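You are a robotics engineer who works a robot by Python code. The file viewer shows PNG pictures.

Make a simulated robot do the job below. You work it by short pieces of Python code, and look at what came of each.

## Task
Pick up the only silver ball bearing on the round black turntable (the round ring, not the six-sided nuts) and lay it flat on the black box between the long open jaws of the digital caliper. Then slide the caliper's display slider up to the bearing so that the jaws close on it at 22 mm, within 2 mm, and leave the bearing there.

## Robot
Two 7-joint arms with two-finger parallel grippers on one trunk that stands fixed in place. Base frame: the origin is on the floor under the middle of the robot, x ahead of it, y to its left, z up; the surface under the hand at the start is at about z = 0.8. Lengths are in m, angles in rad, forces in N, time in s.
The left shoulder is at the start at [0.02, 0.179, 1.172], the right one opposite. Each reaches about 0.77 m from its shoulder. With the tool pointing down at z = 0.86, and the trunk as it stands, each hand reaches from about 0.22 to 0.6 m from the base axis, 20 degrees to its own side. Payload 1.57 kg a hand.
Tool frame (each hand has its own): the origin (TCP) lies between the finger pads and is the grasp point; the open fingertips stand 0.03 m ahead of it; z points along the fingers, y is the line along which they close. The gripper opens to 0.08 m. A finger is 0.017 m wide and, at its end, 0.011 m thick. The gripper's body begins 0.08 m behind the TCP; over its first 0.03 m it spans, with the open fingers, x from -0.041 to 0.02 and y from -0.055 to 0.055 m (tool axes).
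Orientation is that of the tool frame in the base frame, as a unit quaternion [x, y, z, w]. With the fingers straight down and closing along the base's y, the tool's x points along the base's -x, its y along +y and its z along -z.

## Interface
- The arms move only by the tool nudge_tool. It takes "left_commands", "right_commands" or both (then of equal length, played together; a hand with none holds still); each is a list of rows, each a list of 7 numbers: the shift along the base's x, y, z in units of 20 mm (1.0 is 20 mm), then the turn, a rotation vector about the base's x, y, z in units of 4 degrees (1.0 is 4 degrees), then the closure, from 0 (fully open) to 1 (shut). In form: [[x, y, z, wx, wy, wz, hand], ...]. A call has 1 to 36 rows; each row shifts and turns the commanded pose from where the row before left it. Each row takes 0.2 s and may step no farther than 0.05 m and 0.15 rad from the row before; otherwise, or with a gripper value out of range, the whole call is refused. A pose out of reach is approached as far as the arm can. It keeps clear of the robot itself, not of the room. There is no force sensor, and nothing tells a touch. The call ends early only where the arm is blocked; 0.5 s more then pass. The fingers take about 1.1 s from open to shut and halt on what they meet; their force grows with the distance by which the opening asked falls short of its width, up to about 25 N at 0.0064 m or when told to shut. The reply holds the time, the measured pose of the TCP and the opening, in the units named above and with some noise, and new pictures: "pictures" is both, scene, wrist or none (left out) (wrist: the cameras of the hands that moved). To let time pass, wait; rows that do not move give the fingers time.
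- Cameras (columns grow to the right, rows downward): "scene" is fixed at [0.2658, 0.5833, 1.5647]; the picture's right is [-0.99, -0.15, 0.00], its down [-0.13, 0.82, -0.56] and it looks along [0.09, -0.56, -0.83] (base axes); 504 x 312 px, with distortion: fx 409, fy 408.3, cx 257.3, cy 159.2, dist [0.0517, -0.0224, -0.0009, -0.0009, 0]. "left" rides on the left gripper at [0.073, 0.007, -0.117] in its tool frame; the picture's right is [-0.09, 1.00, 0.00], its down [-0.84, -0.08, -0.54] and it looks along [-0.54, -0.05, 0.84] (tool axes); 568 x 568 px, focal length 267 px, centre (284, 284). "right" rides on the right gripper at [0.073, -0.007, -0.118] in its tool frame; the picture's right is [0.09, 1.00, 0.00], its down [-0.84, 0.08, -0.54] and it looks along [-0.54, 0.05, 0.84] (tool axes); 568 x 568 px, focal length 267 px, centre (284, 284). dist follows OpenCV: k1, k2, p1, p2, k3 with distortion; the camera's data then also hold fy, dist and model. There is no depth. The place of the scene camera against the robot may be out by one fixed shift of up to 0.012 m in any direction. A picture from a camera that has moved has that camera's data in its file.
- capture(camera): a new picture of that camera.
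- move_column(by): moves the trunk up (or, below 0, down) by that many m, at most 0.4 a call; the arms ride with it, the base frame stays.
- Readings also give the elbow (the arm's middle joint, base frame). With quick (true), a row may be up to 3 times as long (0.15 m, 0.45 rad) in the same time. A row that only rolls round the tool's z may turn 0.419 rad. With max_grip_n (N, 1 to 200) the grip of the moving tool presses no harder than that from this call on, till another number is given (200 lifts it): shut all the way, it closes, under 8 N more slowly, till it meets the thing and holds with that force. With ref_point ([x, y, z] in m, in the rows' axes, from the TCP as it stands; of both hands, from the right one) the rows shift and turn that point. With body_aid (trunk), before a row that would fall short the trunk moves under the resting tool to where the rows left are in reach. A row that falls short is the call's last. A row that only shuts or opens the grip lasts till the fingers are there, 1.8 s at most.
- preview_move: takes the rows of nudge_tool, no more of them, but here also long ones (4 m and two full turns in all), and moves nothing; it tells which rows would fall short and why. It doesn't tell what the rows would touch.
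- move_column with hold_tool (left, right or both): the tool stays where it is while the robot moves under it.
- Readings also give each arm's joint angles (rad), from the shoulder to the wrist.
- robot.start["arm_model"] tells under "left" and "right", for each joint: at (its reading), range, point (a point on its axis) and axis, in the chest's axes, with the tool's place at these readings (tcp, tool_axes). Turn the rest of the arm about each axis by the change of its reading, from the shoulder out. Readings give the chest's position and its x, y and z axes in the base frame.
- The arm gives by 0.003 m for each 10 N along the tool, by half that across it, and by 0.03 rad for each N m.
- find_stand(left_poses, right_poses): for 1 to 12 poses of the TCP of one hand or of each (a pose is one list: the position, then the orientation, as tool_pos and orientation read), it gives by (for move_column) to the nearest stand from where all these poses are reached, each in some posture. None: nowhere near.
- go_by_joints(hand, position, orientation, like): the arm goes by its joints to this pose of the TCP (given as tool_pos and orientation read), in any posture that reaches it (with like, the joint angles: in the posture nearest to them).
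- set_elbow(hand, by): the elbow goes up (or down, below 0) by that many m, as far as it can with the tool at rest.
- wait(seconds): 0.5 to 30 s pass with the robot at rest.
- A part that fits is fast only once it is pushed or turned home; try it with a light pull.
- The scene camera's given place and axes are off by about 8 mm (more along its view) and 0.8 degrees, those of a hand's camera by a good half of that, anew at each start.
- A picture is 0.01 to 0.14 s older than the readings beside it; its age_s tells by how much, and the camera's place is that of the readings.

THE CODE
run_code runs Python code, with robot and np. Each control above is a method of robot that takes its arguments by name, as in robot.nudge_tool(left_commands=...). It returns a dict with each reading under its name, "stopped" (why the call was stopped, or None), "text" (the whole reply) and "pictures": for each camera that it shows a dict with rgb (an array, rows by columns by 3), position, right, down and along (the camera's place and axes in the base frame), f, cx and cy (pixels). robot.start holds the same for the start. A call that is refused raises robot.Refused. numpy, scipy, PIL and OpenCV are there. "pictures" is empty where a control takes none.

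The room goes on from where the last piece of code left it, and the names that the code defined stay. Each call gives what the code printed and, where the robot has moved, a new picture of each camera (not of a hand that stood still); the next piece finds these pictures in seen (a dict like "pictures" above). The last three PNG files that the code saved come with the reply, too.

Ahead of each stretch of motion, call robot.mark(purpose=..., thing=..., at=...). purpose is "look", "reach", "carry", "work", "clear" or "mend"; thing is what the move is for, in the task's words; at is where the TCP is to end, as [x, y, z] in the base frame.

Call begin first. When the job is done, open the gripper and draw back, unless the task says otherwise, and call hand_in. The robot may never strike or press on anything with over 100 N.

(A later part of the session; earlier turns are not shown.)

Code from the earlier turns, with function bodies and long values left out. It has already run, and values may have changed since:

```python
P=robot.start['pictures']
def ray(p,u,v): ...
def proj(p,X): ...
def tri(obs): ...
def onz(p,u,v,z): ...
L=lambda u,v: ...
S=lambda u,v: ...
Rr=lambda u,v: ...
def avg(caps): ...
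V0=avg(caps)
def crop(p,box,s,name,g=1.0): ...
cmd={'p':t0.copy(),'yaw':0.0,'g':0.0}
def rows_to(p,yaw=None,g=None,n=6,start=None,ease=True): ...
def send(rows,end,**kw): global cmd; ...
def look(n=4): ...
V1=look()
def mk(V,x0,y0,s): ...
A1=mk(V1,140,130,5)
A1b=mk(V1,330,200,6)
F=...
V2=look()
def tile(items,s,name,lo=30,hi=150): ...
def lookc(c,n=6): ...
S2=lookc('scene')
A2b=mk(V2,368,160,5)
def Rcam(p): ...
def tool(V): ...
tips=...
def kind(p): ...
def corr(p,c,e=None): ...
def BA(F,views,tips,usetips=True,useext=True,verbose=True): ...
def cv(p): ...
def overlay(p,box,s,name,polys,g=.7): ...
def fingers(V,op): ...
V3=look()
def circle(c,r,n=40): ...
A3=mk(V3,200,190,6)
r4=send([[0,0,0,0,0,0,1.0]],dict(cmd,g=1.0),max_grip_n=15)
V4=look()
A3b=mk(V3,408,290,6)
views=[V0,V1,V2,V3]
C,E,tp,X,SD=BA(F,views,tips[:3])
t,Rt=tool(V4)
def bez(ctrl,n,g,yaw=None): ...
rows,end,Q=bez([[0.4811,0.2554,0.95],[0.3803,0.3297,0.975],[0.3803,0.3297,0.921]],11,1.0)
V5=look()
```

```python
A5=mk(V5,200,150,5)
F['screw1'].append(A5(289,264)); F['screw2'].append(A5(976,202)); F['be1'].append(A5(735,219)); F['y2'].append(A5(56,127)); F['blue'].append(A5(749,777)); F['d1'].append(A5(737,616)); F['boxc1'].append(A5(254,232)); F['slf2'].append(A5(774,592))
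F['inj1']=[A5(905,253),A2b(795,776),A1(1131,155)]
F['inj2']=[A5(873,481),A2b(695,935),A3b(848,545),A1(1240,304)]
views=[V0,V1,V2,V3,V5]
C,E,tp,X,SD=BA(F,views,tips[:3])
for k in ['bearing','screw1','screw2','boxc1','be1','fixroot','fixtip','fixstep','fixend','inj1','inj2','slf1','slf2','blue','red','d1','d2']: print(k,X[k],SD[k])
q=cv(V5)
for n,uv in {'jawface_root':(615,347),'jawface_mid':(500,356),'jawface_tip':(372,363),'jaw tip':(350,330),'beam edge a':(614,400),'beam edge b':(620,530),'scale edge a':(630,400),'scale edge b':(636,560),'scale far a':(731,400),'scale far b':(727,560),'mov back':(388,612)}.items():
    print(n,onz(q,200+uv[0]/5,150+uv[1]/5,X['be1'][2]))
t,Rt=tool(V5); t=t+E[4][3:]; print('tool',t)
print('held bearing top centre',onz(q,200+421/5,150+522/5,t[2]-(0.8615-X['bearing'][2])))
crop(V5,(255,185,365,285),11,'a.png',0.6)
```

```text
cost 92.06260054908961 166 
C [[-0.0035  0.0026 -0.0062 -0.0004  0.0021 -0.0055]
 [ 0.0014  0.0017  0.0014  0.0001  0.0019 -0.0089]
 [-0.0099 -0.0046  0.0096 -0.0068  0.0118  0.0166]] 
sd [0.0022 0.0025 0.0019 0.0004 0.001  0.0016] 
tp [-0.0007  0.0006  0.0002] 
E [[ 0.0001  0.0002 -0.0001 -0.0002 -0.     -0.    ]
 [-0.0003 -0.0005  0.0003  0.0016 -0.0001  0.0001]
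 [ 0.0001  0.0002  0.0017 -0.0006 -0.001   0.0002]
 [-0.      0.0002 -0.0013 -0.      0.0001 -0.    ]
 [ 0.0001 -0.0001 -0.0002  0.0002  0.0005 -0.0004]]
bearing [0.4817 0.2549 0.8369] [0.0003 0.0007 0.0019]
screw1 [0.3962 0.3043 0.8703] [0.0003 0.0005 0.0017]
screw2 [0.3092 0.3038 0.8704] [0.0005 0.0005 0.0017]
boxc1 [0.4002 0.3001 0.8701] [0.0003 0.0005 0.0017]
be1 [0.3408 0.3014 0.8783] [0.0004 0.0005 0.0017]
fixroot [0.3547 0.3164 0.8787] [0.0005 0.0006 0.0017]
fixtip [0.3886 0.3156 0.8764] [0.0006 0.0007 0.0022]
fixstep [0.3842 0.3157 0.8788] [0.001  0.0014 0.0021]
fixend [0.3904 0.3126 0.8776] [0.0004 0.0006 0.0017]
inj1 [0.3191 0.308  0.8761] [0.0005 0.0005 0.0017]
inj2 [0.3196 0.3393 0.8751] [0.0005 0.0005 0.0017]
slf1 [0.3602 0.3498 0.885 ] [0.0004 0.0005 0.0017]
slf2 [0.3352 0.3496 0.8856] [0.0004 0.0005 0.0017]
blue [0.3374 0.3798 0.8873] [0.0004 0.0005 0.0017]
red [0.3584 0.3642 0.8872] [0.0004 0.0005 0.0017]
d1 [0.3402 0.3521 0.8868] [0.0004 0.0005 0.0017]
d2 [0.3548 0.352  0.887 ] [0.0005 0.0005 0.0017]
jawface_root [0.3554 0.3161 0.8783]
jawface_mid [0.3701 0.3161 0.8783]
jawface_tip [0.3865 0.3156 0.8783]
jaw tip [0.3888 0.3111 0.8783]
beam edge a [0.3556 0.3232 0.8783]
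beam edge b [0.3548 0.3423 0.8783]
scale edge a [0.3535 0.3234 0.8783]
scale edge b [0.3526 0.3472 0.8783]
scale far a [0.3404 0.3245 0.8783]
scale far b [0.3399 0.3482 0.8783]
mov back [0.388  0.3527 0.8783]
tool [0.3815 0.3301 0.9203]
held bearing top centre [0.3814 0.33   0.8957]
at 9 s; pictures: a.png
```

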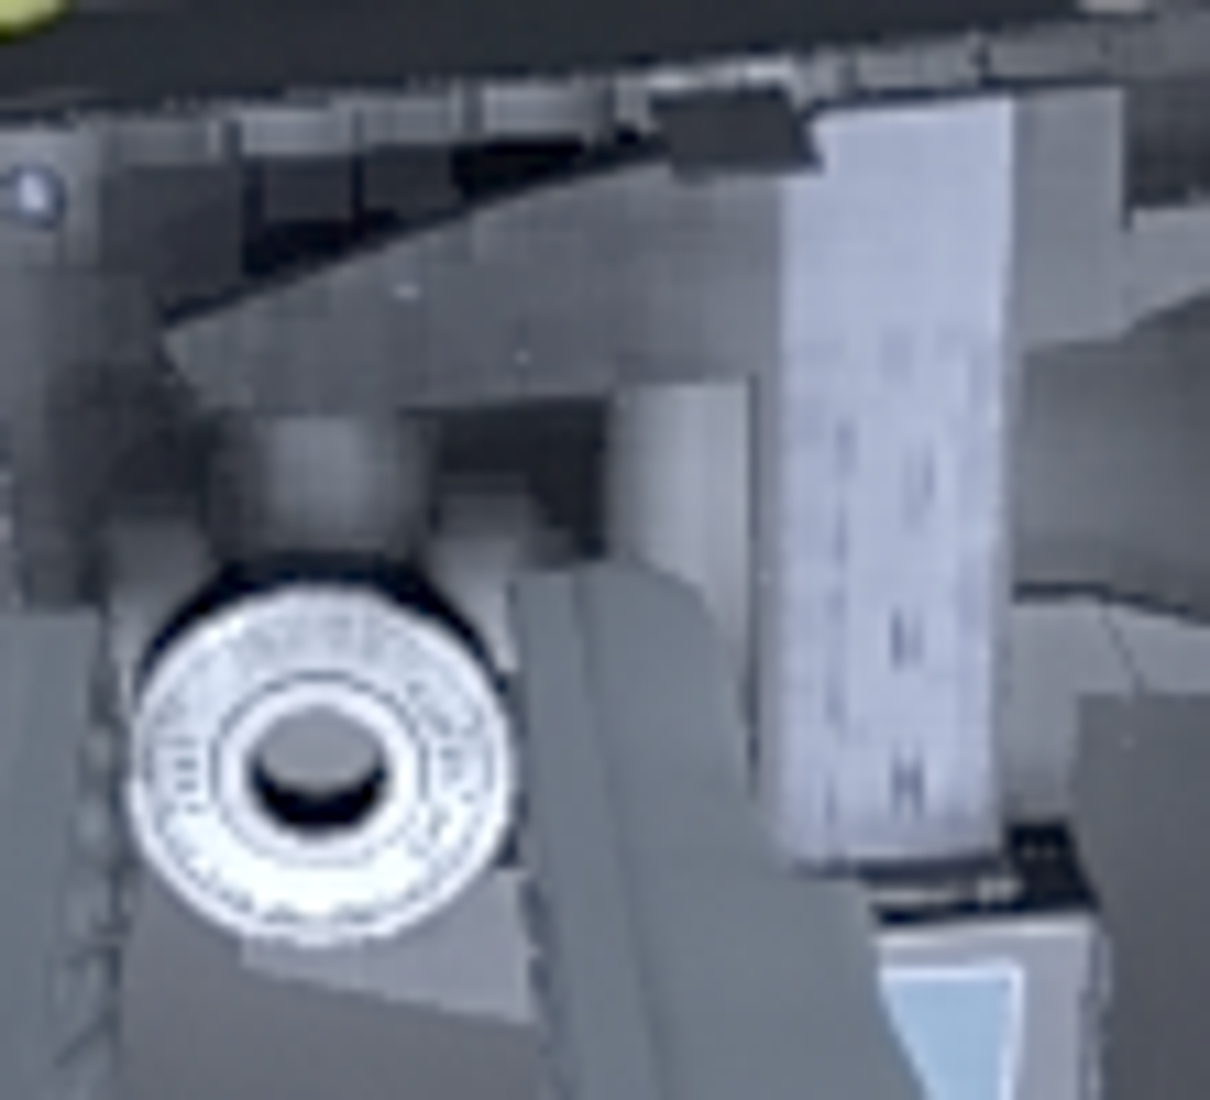

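```python
robot.mark(purpose='carry',thing='silver ball bearing',at=[0.381,0.3295,0.9015])
r6=send(*rows_to(cmd['p']+[-0.0003,-0.0004,-0.019],n=5))
V6=look()
print(tool(V6)[0])
crop(V6,(200,170,400,370),5,'a.png',0.7)
overlay(V6,(245,195,365,305),10,'b.png',[[X['screw1']+[.002,0,0],X['screw1']+[0,.002,0],X['screw1']-[.002,0,0],X['screw1']-[0,.002,0]],[np.array([.3554,.3161,.8783]),np.array([.3865,.3161,.8783]),np.array([.3865,.3471,.8783]),np.array([.3554,.3471,.8783])],circle([.3811,.3296,.877],.011)],g=.6)
```

```text
stopped None t 10.4 pos [0.3802, 0.3295, 0.901] cmd [0.38   0.3293 0.902 ] q [0.708, -0.706, 0.0, 0.0] open 0.0215 J [0.843, 1.162, -0.857, 1.787, 1.314, -1.655, 2.087]
[0.3808 0.3292 0.9019]
at 10 s; pictures: scene, left, a.png, b.png
```

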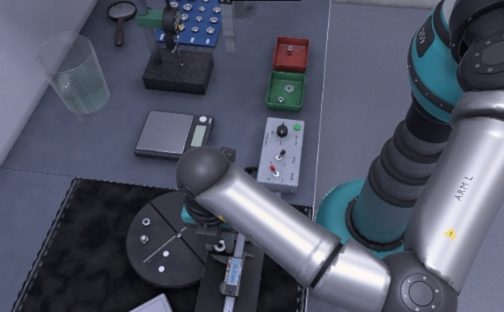

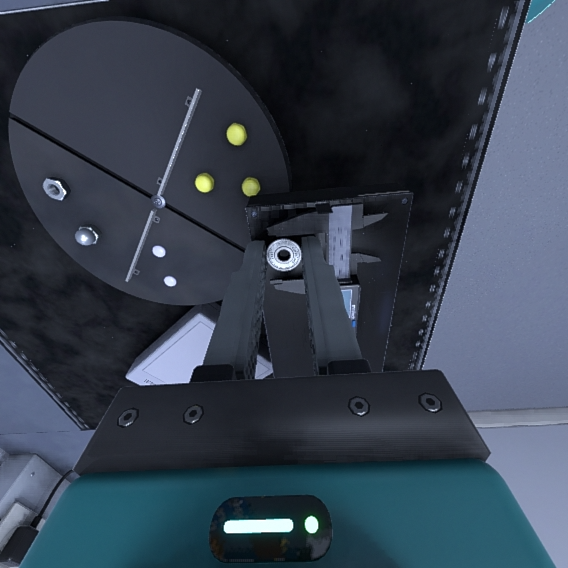

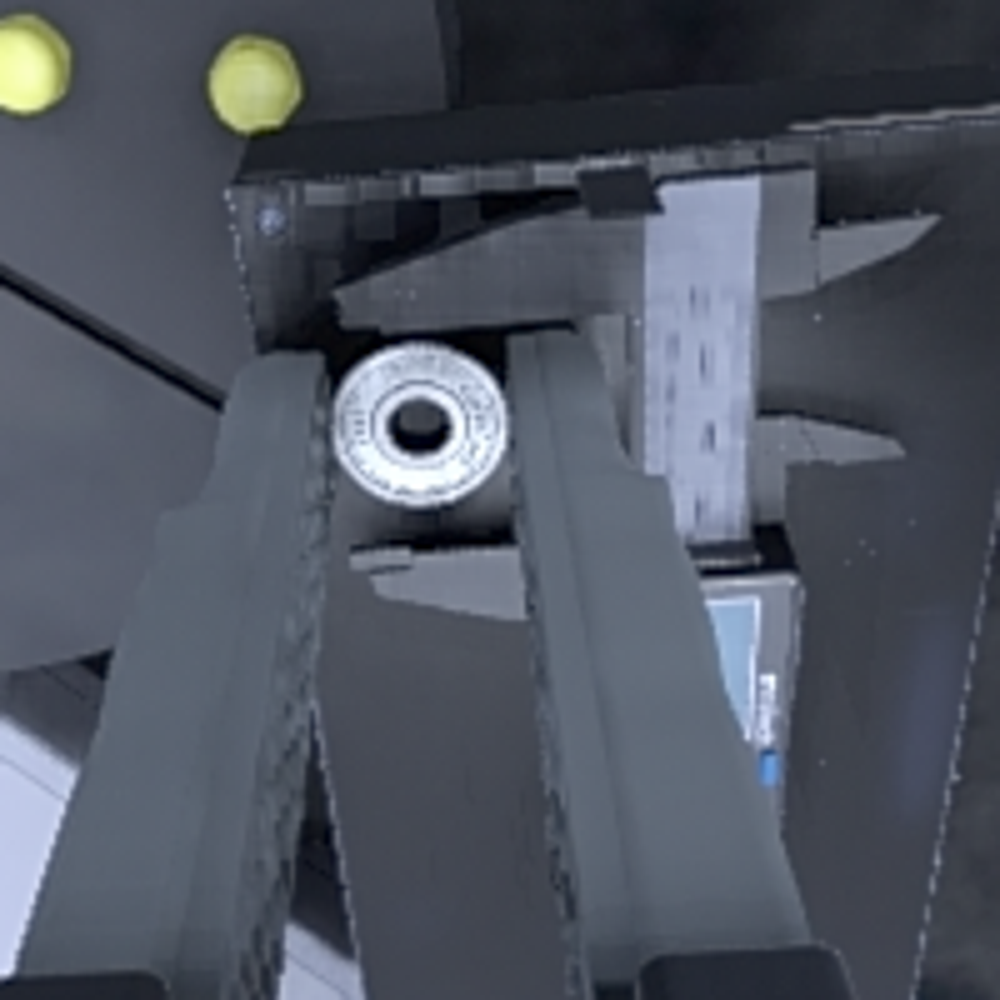

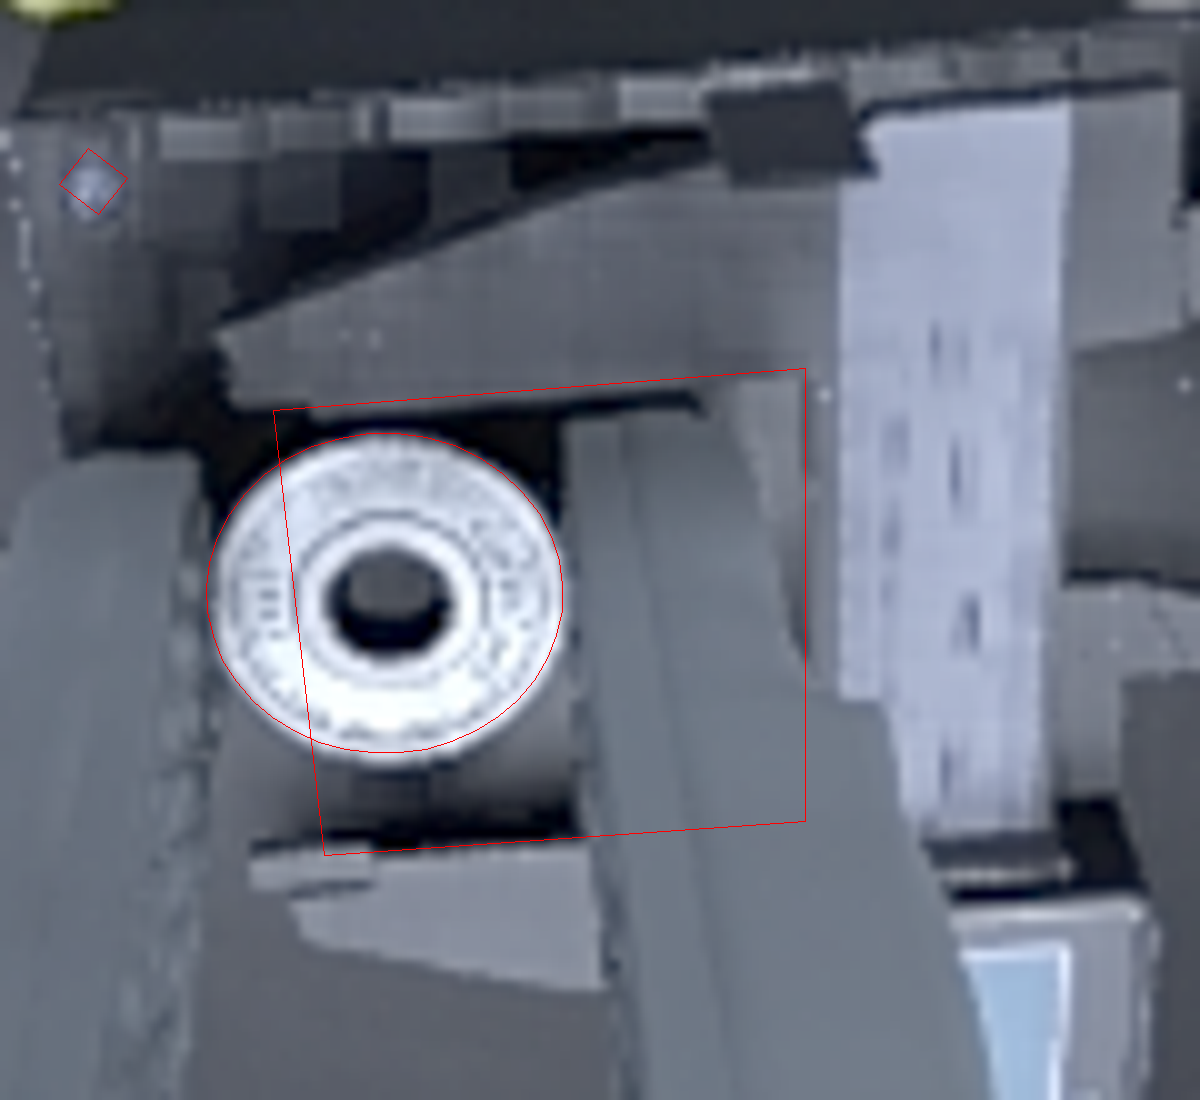

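```python
for n,uv in {'rear -x corner':(545,392),'rear mid a':(515,410),'rear mid b':(443,460),'bulge rear':(400,482),'bulge out':(330,460),'bulge out2':(308,425),'bulge front':(308,400),'front -x':(314,104),'front +x':(165,228)}.items():
    print(n,[onz(cv(V1),330+uv[0]/6,200+uv[1]/6,z) for z in(.8865,.879)])
for n,uv in {'rear -x top':(1087,60),'rear -x base':(1080,33)}.items():
    print(n,[onz(cv(V0),180+uv[0]/6,215+uv[1]/6,z) for z in(.8865,.879,.872)])
for n,uv in {'rear -x':(640,630),'rear +x':(565,622),'bulge':(549,595)}.items():
    print(n,[onz(cv(P['scene']),110+uv[0]/5,170+uv[1]/5,z) for z in(.8865,.879,.872)])
def rect(x0,x1,y0,y1,z): return [np.array(p) for p in([x0,y0,z],[x1,y0,z],[x1,y1,z],[x0,y1,z])]
overlay(V1,(350,210,440,295),12,'a.png',[rect(.335,.361,.349,.411,.8865)],g=.55)
overlay(S2,(210,245,260,312),16,'b.png',[rect(.335,.361,.349,.411,.8865)],g=.55)
```

```text
rear -x corner [array([0.3358, 0.4112, 0.8865]), array([0.3357, 0.4173, 0.879 ])]
rear mid a [array([0.3406, 0.4108, 0.8865]), array([0.3407, 0.4169, 0.879 ])]
rear mid b [array([0.3531, 0.411 , 0.8865]), array([0.3535, 0.417 , 0.879 ])]
bulge rear [array([0.3599, 0.4098, 0.8865]), array([0.3607, 0.4158, 0.879 ])]
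bulge out [array([0.3654, 0.3987, 0.8865]), array([0.3663, 0.4043, 0.879 ])]
bulge out2 [array([0.3643, 0.391 , 0.8865]), array([0.3652, 0.3963, 0.879 ])]
bulge front [array([0.3618, 0.3873, 0.8865]), array([0.3626, 0.3925, 0.879 ])]
front -x [array([0.3354, 0.349 , 0.8865]), array([0.3352, 0.3528, 0.879 ])]
front +x [array([0.3604, 0.3494, 0.8865]), array([0.3611, 0.3533, 0.879 ])]
rear -x top [array([0.3352, 0.4102, 0.8865]), array([0.3382, 0.4122, 0.879 ]), array([0.341, 0.414, 0.872])]
rear -x base [array([0.3298, 0.4085, 0.8865]), array([0.3326, 0.4104, 0.879 ]), array([0.3353, 0.4123, 0.872 ])]
rear -x [array([0.3349, 0.4113, 0.8865]), array([0.3356, 0.4093, 0.879 ]), array([0.3363, 0.4075, 0.872 ])]
rear +x [array([0.3588, 0.4122, 0.8865]), array([0.3598, 0.4102, 0.879 ]), array([0.3607, 0.4084, 0.872 ])]
bulge [array([0.3655, 0.4047, 0.8865]), array([0.3665, 0.4026, 0.879 ]), array([0.3675, 0.4007, 0.872 ])]
at 10 s; pictures: a.png, b.png
```

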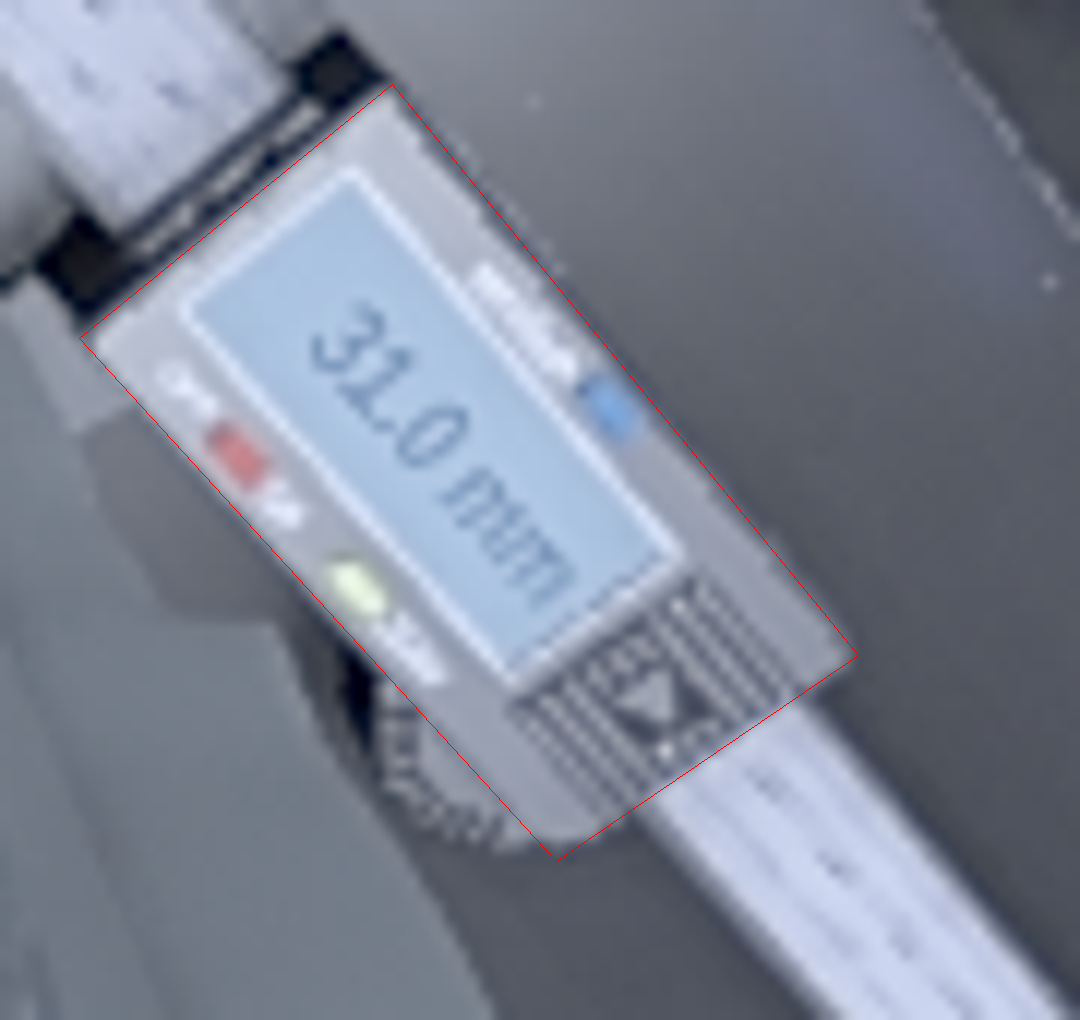

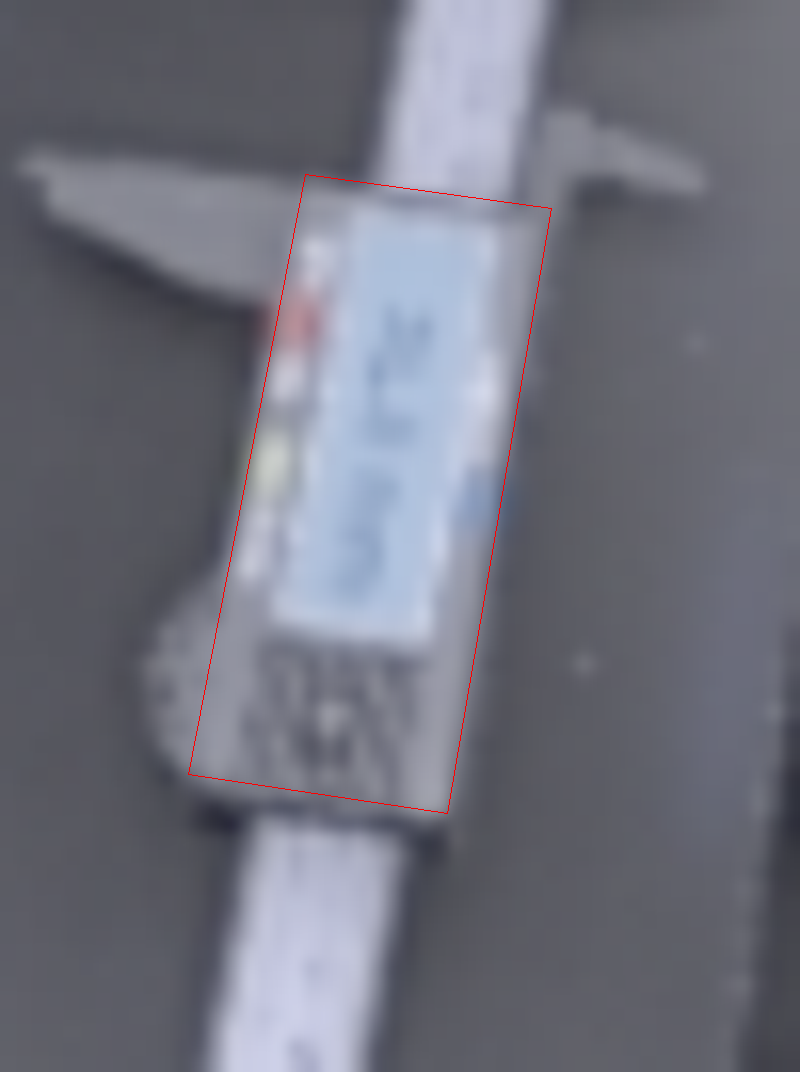

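```python
robot.mark(purpose='clear',thing='silver ball bearing',at=[0.381,0.3295,0.925])
rows,end=rows_to(cmd['p']+[0.0003,0,0.023],g=0.675,n=3,start=dict(cmd,g=0.675))
r7=send([[0,0,0,0,0,0,0.675]]+rows,end)
V7=look()
print(tool(V7)[0])
crop(V7,(220,160,390,320),6,'a.png',0.7)
```

```text
stopped None t 11.8 pos [0.3811, 0.3295, 0.9252] cmd [0.3803 0.3293 0.925 ] q [0.708, -0.706, 0.0, 0.0] open 0.0263 J [0.883, 1.168, -0.834, 1.803, 1.344, -1.712, 2.096]
[0.3803 0.3276 0.9244]
at 12 s; pictures: scene, left, a.png
```

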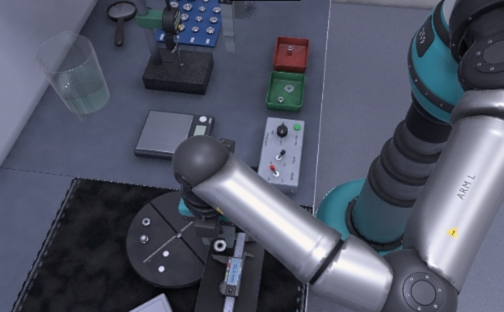

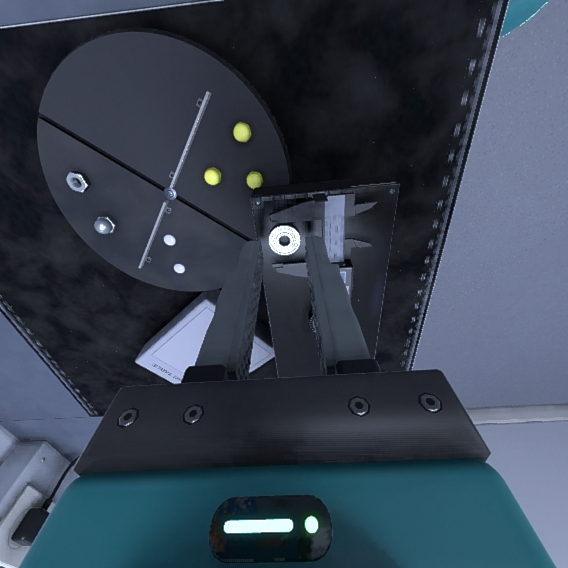

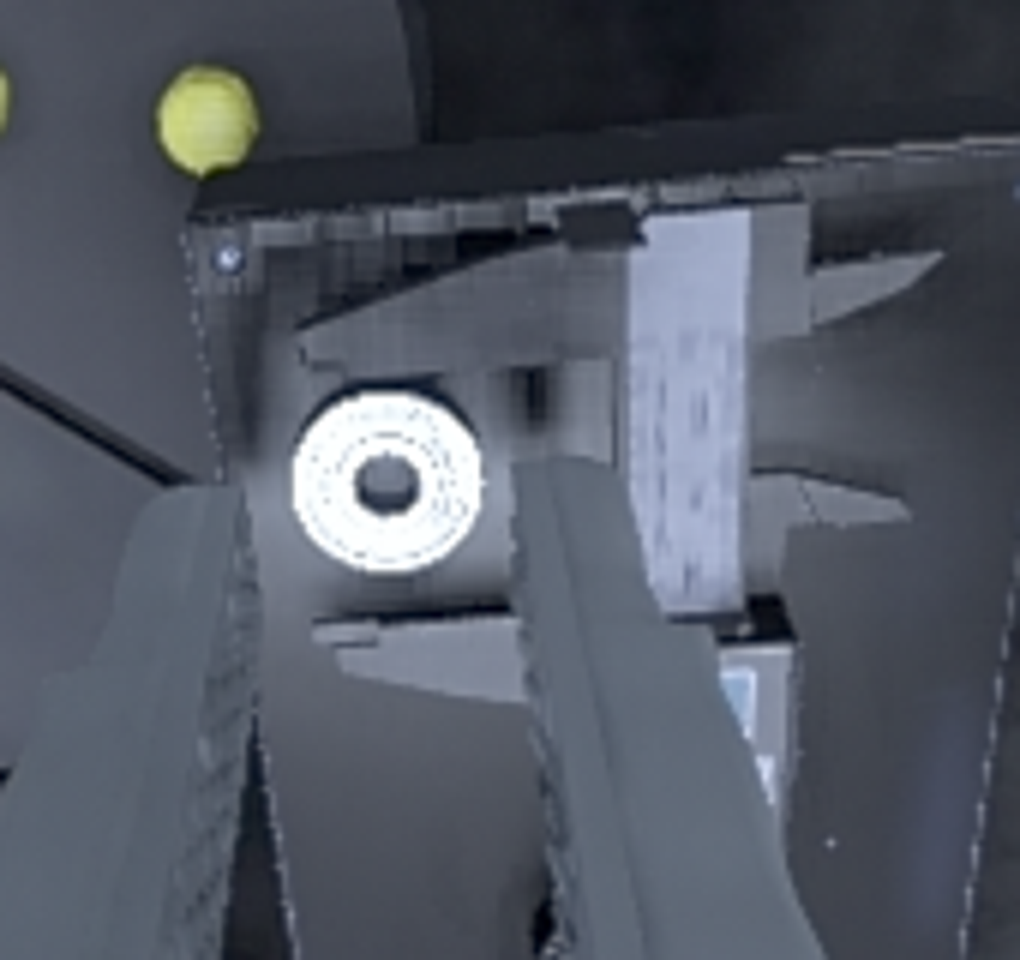

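```python
rows,end,Q=bez([[0.372,0.35,0.945],[0.3472,0.4275,0.958],[0.3472,0.4275,0.9118]],8,1.0)
print(Q)
robot.mark(purpose='reach',thing="caliper's display slider",at=[0.348,0.4275,0.9115])
r8=send(rows,end)
V8=look()
print(tool(V8)[0])
crop(V8,(190,70,390,290),5,'a.png',0.7)
```

```text
[[0.3803 0.3293 0.925 ]
 [0.3777 0.3361 0.9301]
 [0.3733 0.3486 0.9362]
 [0.3675 0.3654 0.941 ]
 [0.3612 0.3846 0.9432]
 [0.3549 0.4037 0.9411]
 [0.3499 0.4192 0.9329]
 [0.3475 0.4264 0.9206]
 [0.3472 0.4275 0.9118]]
stopped None t 13.7 pos [0.3473, 0.43, 0.9109] cmd [0.3472 0.4275 0.9118] q [0.708, -0.706, 0.002, 0.0] open 0.0 J [0.742, 1.41, -0.808, 1.688, 1.447, -1.522, 1.805]
[0.3475 0.4286 0.9112]
at 14 s; pictures: scene, left, a.png
```

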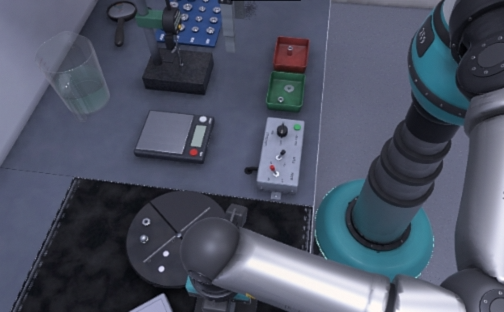

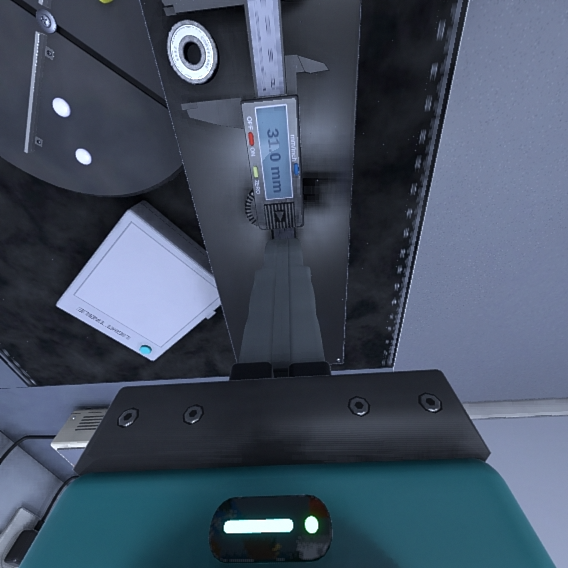

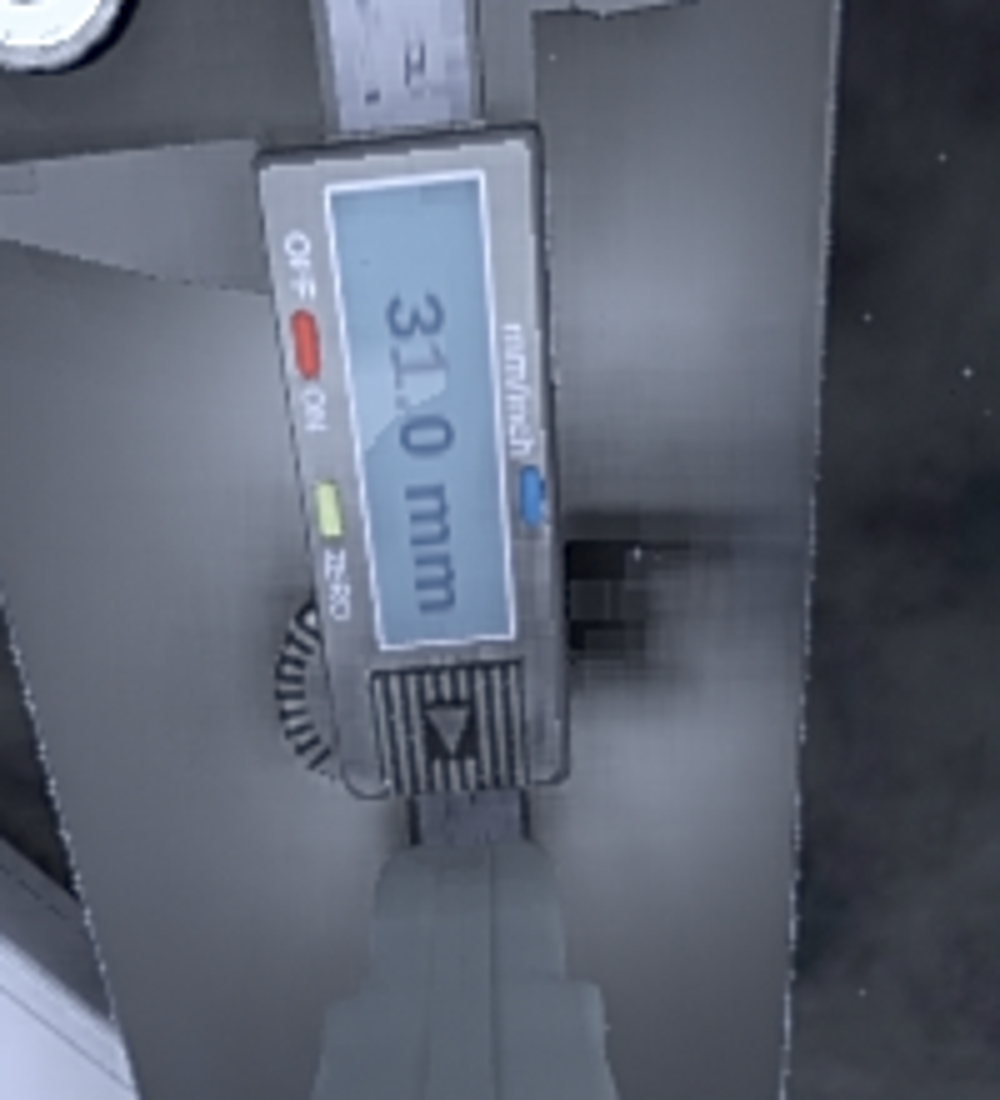

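```python
A8=mk(V8,190,70,5)
F['red'].append(A8(305,345)); F['yel'].append(A8(329,508)); F['blue'].append(A8(533,495)); F['d1'].append(A8(479,179)); F['d2'].append(A8(331,193)); F['d3'].append(A8(386,643)); F['d4'].append(A8(510,633))
F['centre'].append((V8,46.5-.5,21.5-.5)); F['w1'].append((V8,61.5-.5,107.3-.5)); F['w2'].append((V8,84-.5,156.6-.5))
views=[V0,V1,V2,V3,V5,V8]
C,E,tp,X,SD=BA(F,views,tips[:3])
t,Rt=tool(V8); t=t+E[-1][3:]; print('tool',t)
q=cv(V8)
for k in ['red','blue','d1','d2','d3','d4','be1','screw1']: print(k,X[k])
for n,uv in {'rear a':(385,796),'rear b':(460,790),'rear c':(545,783)}.items(): print(n,[onz(q,190+uv[0]/5,70+uv[1]/5,z) for z in (.887,.885)])
print('finger front',onz(q,190+465/5,70+843/5,t[2]-.03), t+Rt@np.array([.0085,0,.03]))
print('bearing',onz(q,192,52,.877))
overlay(V8,(150,0,340,130),6,'a.png',[circle([.381,.3298,.877],.011),rect(.3554,.3865,.3161,.3471,.8783)])
```

```text
cost 108.14141316388043 186 
C [[-0.0049  0.0008 -0.0066 -0.0002  0.0016 -0.0063]
 [ 0.0008  0.0008  0.0007 -0.0004  0.0021 -0.0101]
 [-0.008  -0.0051  0.0099 -0.006   0.0125  0.0149]] 
sd [0.0019 0.0022 0.0016 0.0004 0.0009 0.0014] 
tp [-0.0002  0.0007  0.0002] 
E [[ 0.0001  0.0002 -0.     -0.0002  0.      0.    ]
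 [-0.0004 -0.0005  0.0005  0.0015 -0.      0.0002]
 [ 0.      0.0002  0.0018 -0.0006 -0.001   0.0002]
 [-0.      0.     -0.0012  0.      0.0002 -0.0001]
 [ 0.0002  0.     -0.0001  0.      0.0006 -0.0004]
 [ 0.0001  0.     -0.0002  0.0001 -0.0001  0.    ]]
tool [0.3476 0.4285 0.9112]
red [0.3582 0.364  0.8872]
blue [0.337  0.3795 0.8874]
d1 [0.3401 0.352  0.8868]
d2 [0.3542 0.352  0.8867]
d3 [0.3538 0.3925 0.8899]
d4 [0.3401 0.3937 0.8858]
be1 [0.3405 0.3011 0.8783]
screw1 [0.396  0.3039 0.8703]
rear a [array([0.356 , 0.4108, 0.887 ]), array([0.3562, 0.4115, 0.885 ])]
rear b [array([0.3472, 0.4107, 0.887 ]), array([0.3473, 0.4115, 0.885 ])]
rear c [array([0.3374, 0.4107, 0.887 ]), array([0.3373, 0.4115, 0.885 ])]
finger front [0.3475 0.4199 0.8812] [0.3477 0.42   0.8812]
bearing [0.3808 0.3283 0.877 ]
at 14 s; pictures: a.png
```

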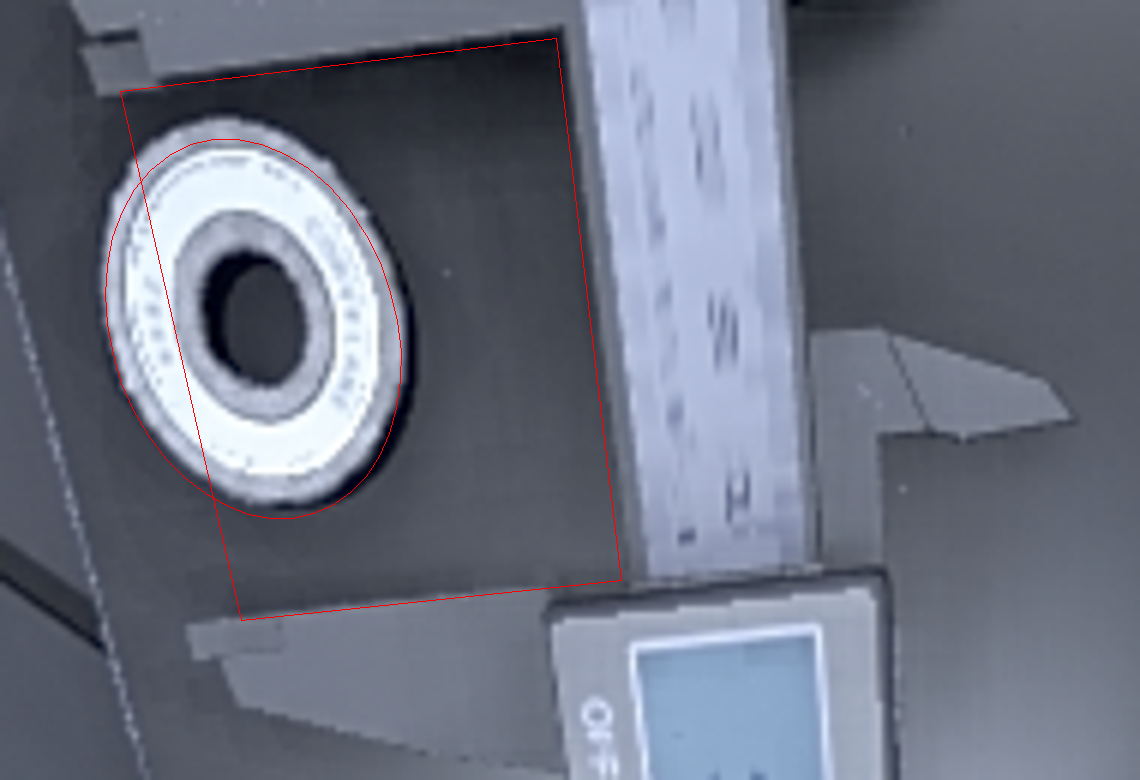

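```python
robot.mark(purpose='work',thing="caliper's display slider",at=[0.3476,0.411,0.9112])
r9=send(*rows_to(cmd['p']+[0,-0.016,0],n=7))
V9=look()
print(tool(V9)[0])
crop(V9,(160,20,350,260),5,'a.png',0.7)
```

```text
stopped None t 15.6 pos [0.3472, 0.4122, 0.9129] cmd [0.3472 0.4115 0.9118] q [0.708, -0.706, 0.001, 0.0] open 0.0 J [0.744, 1.396, -0.808, 1.74, 1.435, -1.534, 1.868]
[0.3476 0.4117 0.9115]
at 16 s; pictures: scene, left, a.png
```

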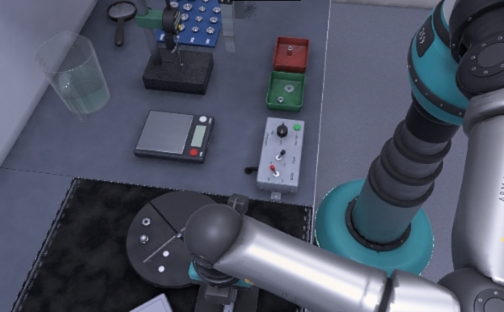

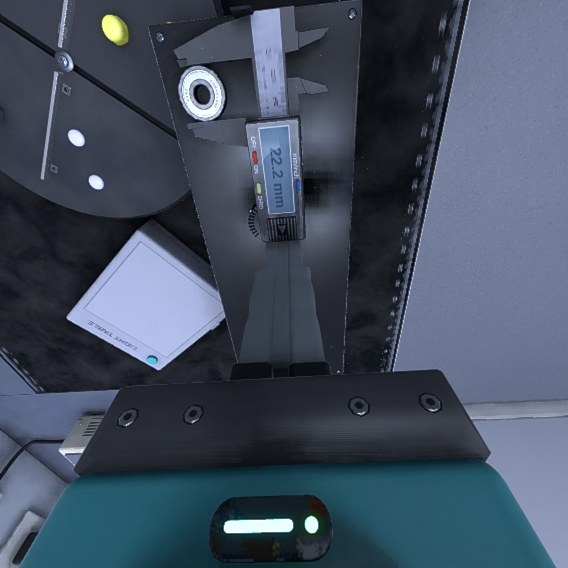

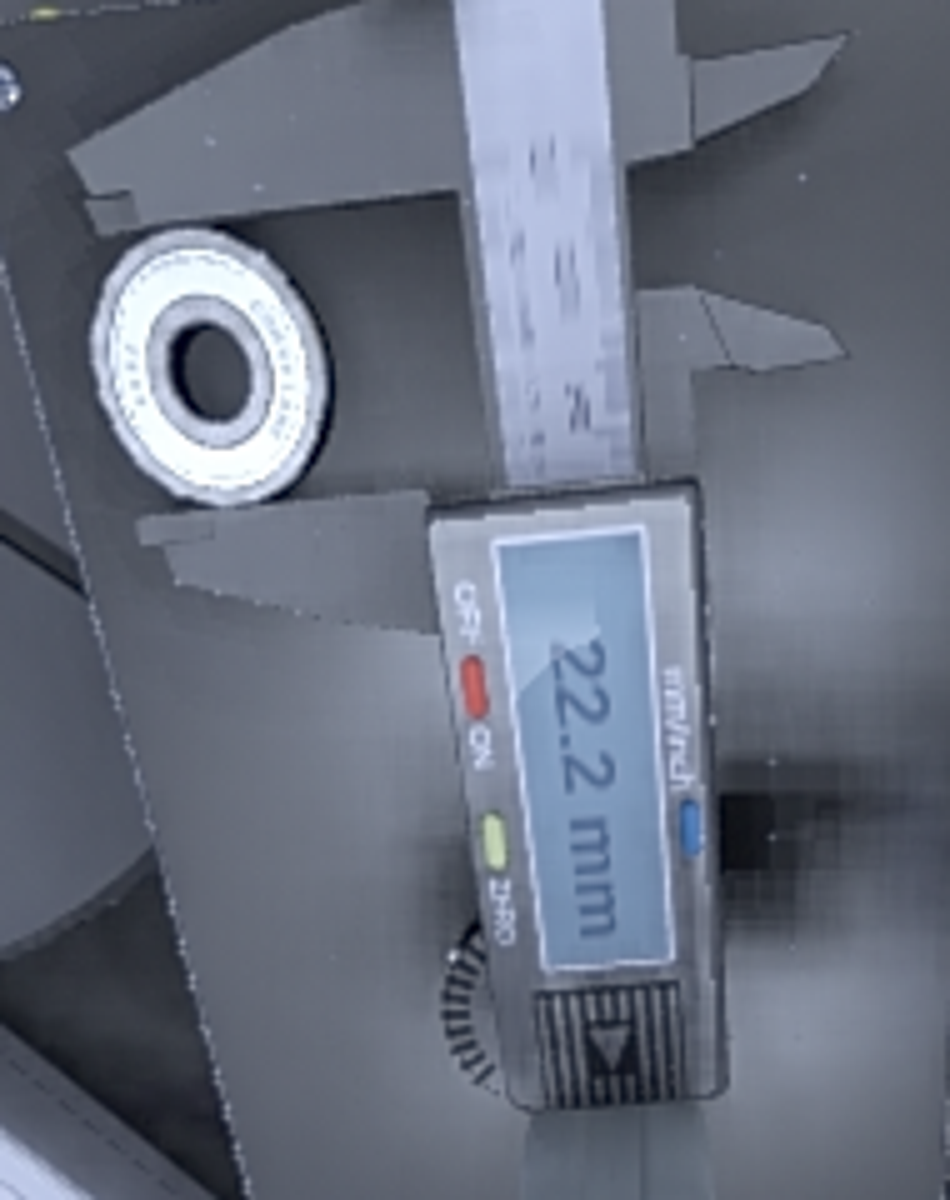

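```python
r10=send(*rows_to(cmd['p']+[0,-0.0007,0],n=2))
V10=look()
print(tool(V10)[0])
crop(V10,(160,20,350,260),5,'a.png',0.7)
```

```text
stopped None t 16.1 pos [0.3479, 0.4114, 0.911] cmd [0.3472 0.4108 0.9118] q [0.708, -0.706, 0.001, 0.0] open 0.0 J [0.742, 1.396, -0.808, 1.74, 1.435, -1.532, 1.866]
[0.3484 0.4112 0.9102]
at 16 s; pictures: scene, a.png
```

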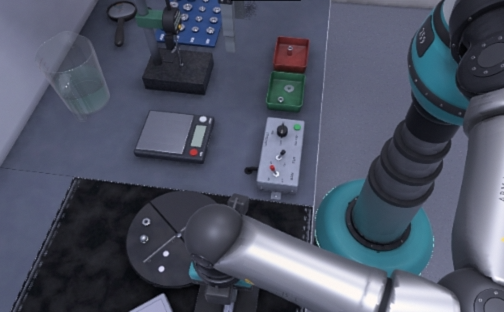

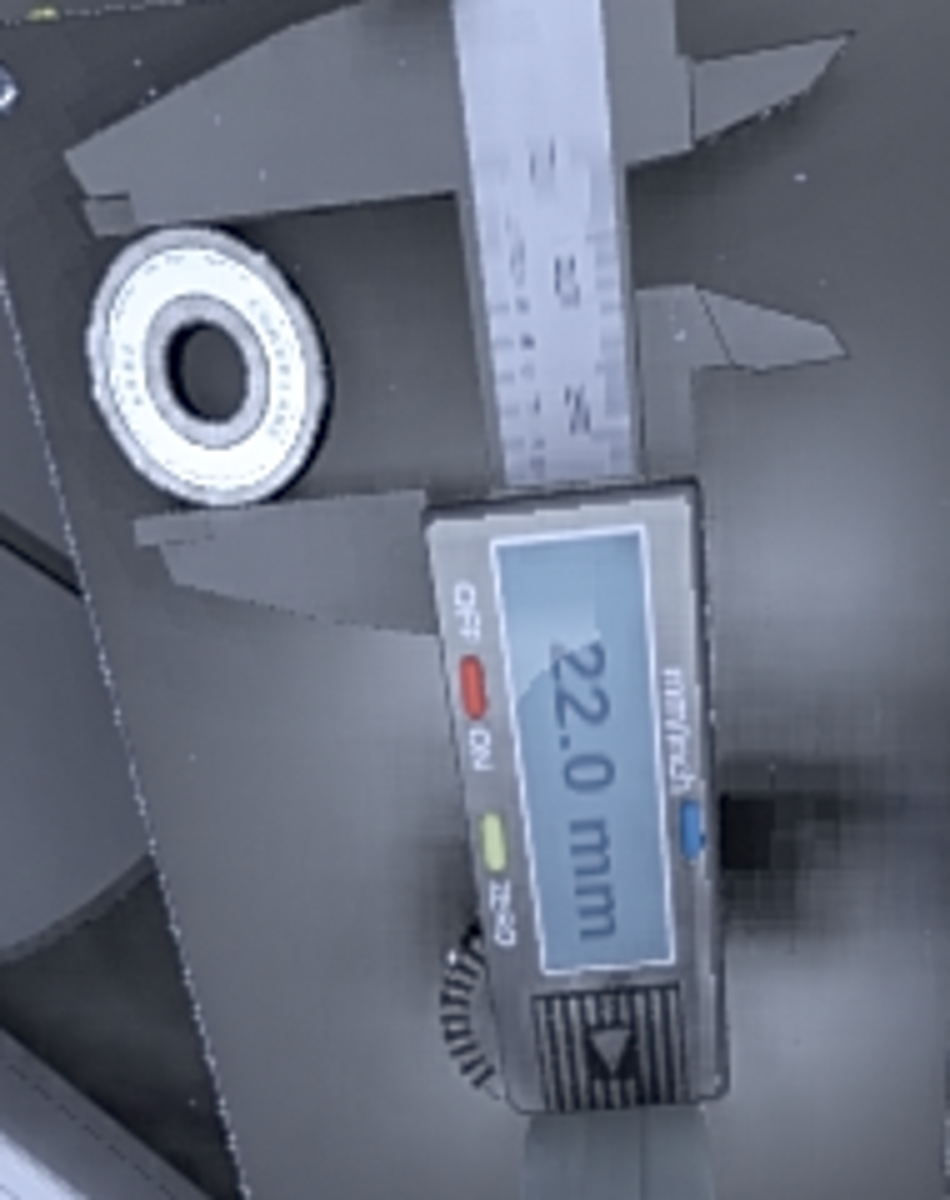

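```python
p=cmd['p']
rows,end,Q=bez([p+[0,0.02,0.005],p+[0,0.015,0.05],p+[0,0.01,0.105]],8,[1,1,0,0,0,0,0,0])
print(Q)
robot.mark(purpose='clear',thing="caliper's display slider",at=[0.3476,0.421,1.016])
r11=send(rows,end)
V11=look()
crop(V11,(200,90,360,250),6,'a.png',0.7)
```

```text
[[0.3472 0.4108 0.9118]
 [0.3472 0.4175 0.9158]
 [0.3472 0.423  0.9274]
 [0.3472 0.4251 0.9436]
 [0.3472 0.4251 0.9617]
 [0.3472 0.424  0.9797]
 [0.3472 0.4227 0.996 ]
 [0.3472 0.4215 1.0089]
 [0.3472 0.4208 1.0168]]
stopped None t 18.0 pos [0.3463, 0.4214, 1.0152] cmd [0.3472 0.4208 1.0168] q [0.707, -0.707, 0.002, 0.0] open 0.0802 J [0.946, 1.391, -0.672, 1.716, 1.504, -1.859, 1.84]
at 18 s; pictures: scene, left, a.png
```

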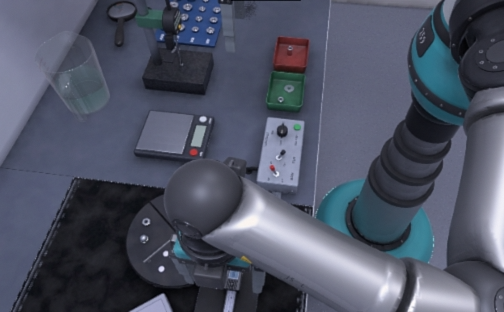

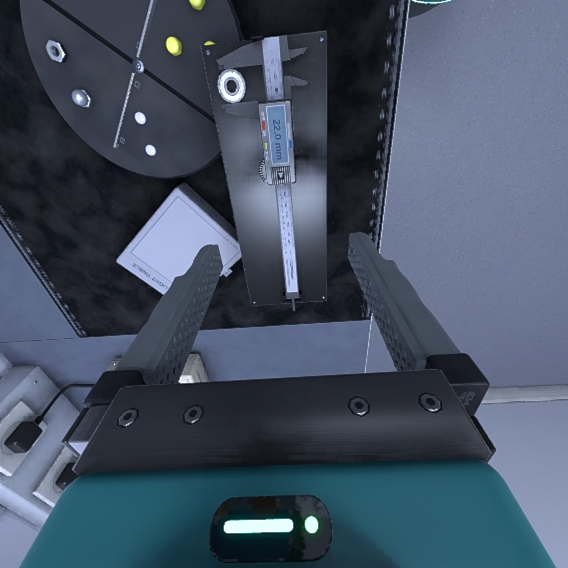

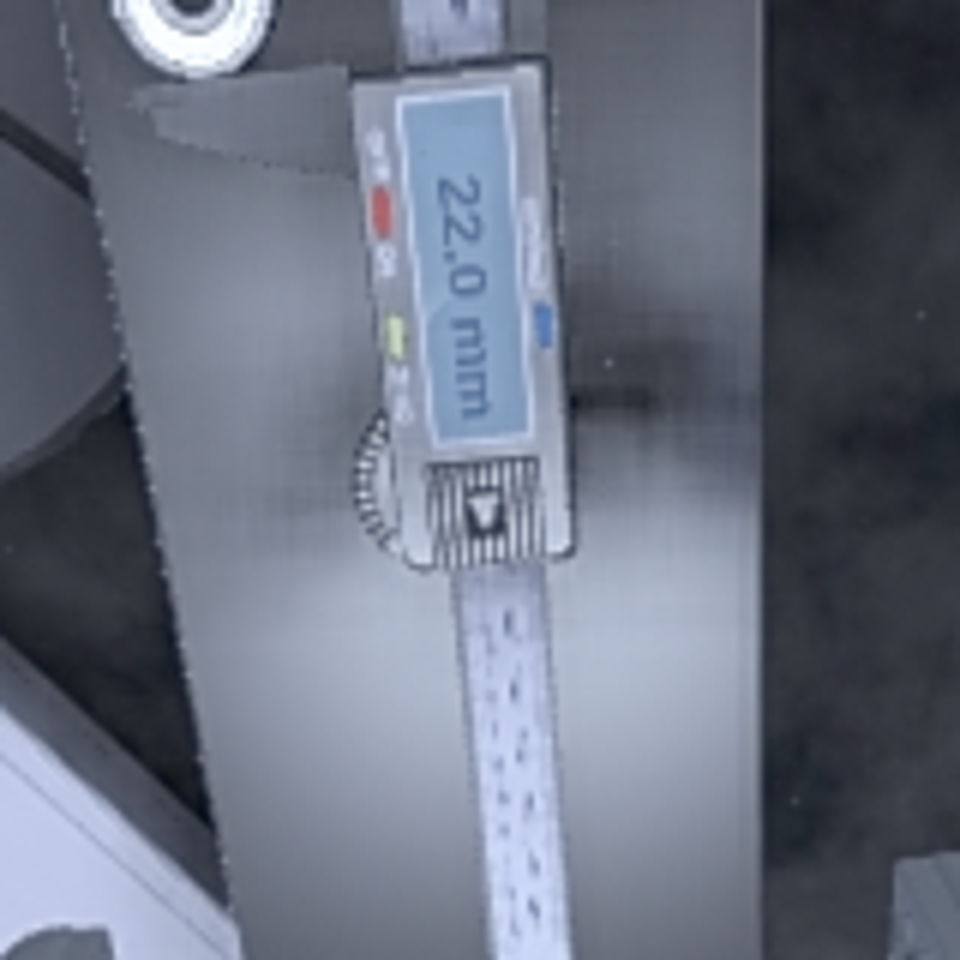

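Request:
hand_in()

```text
Handed in.
```

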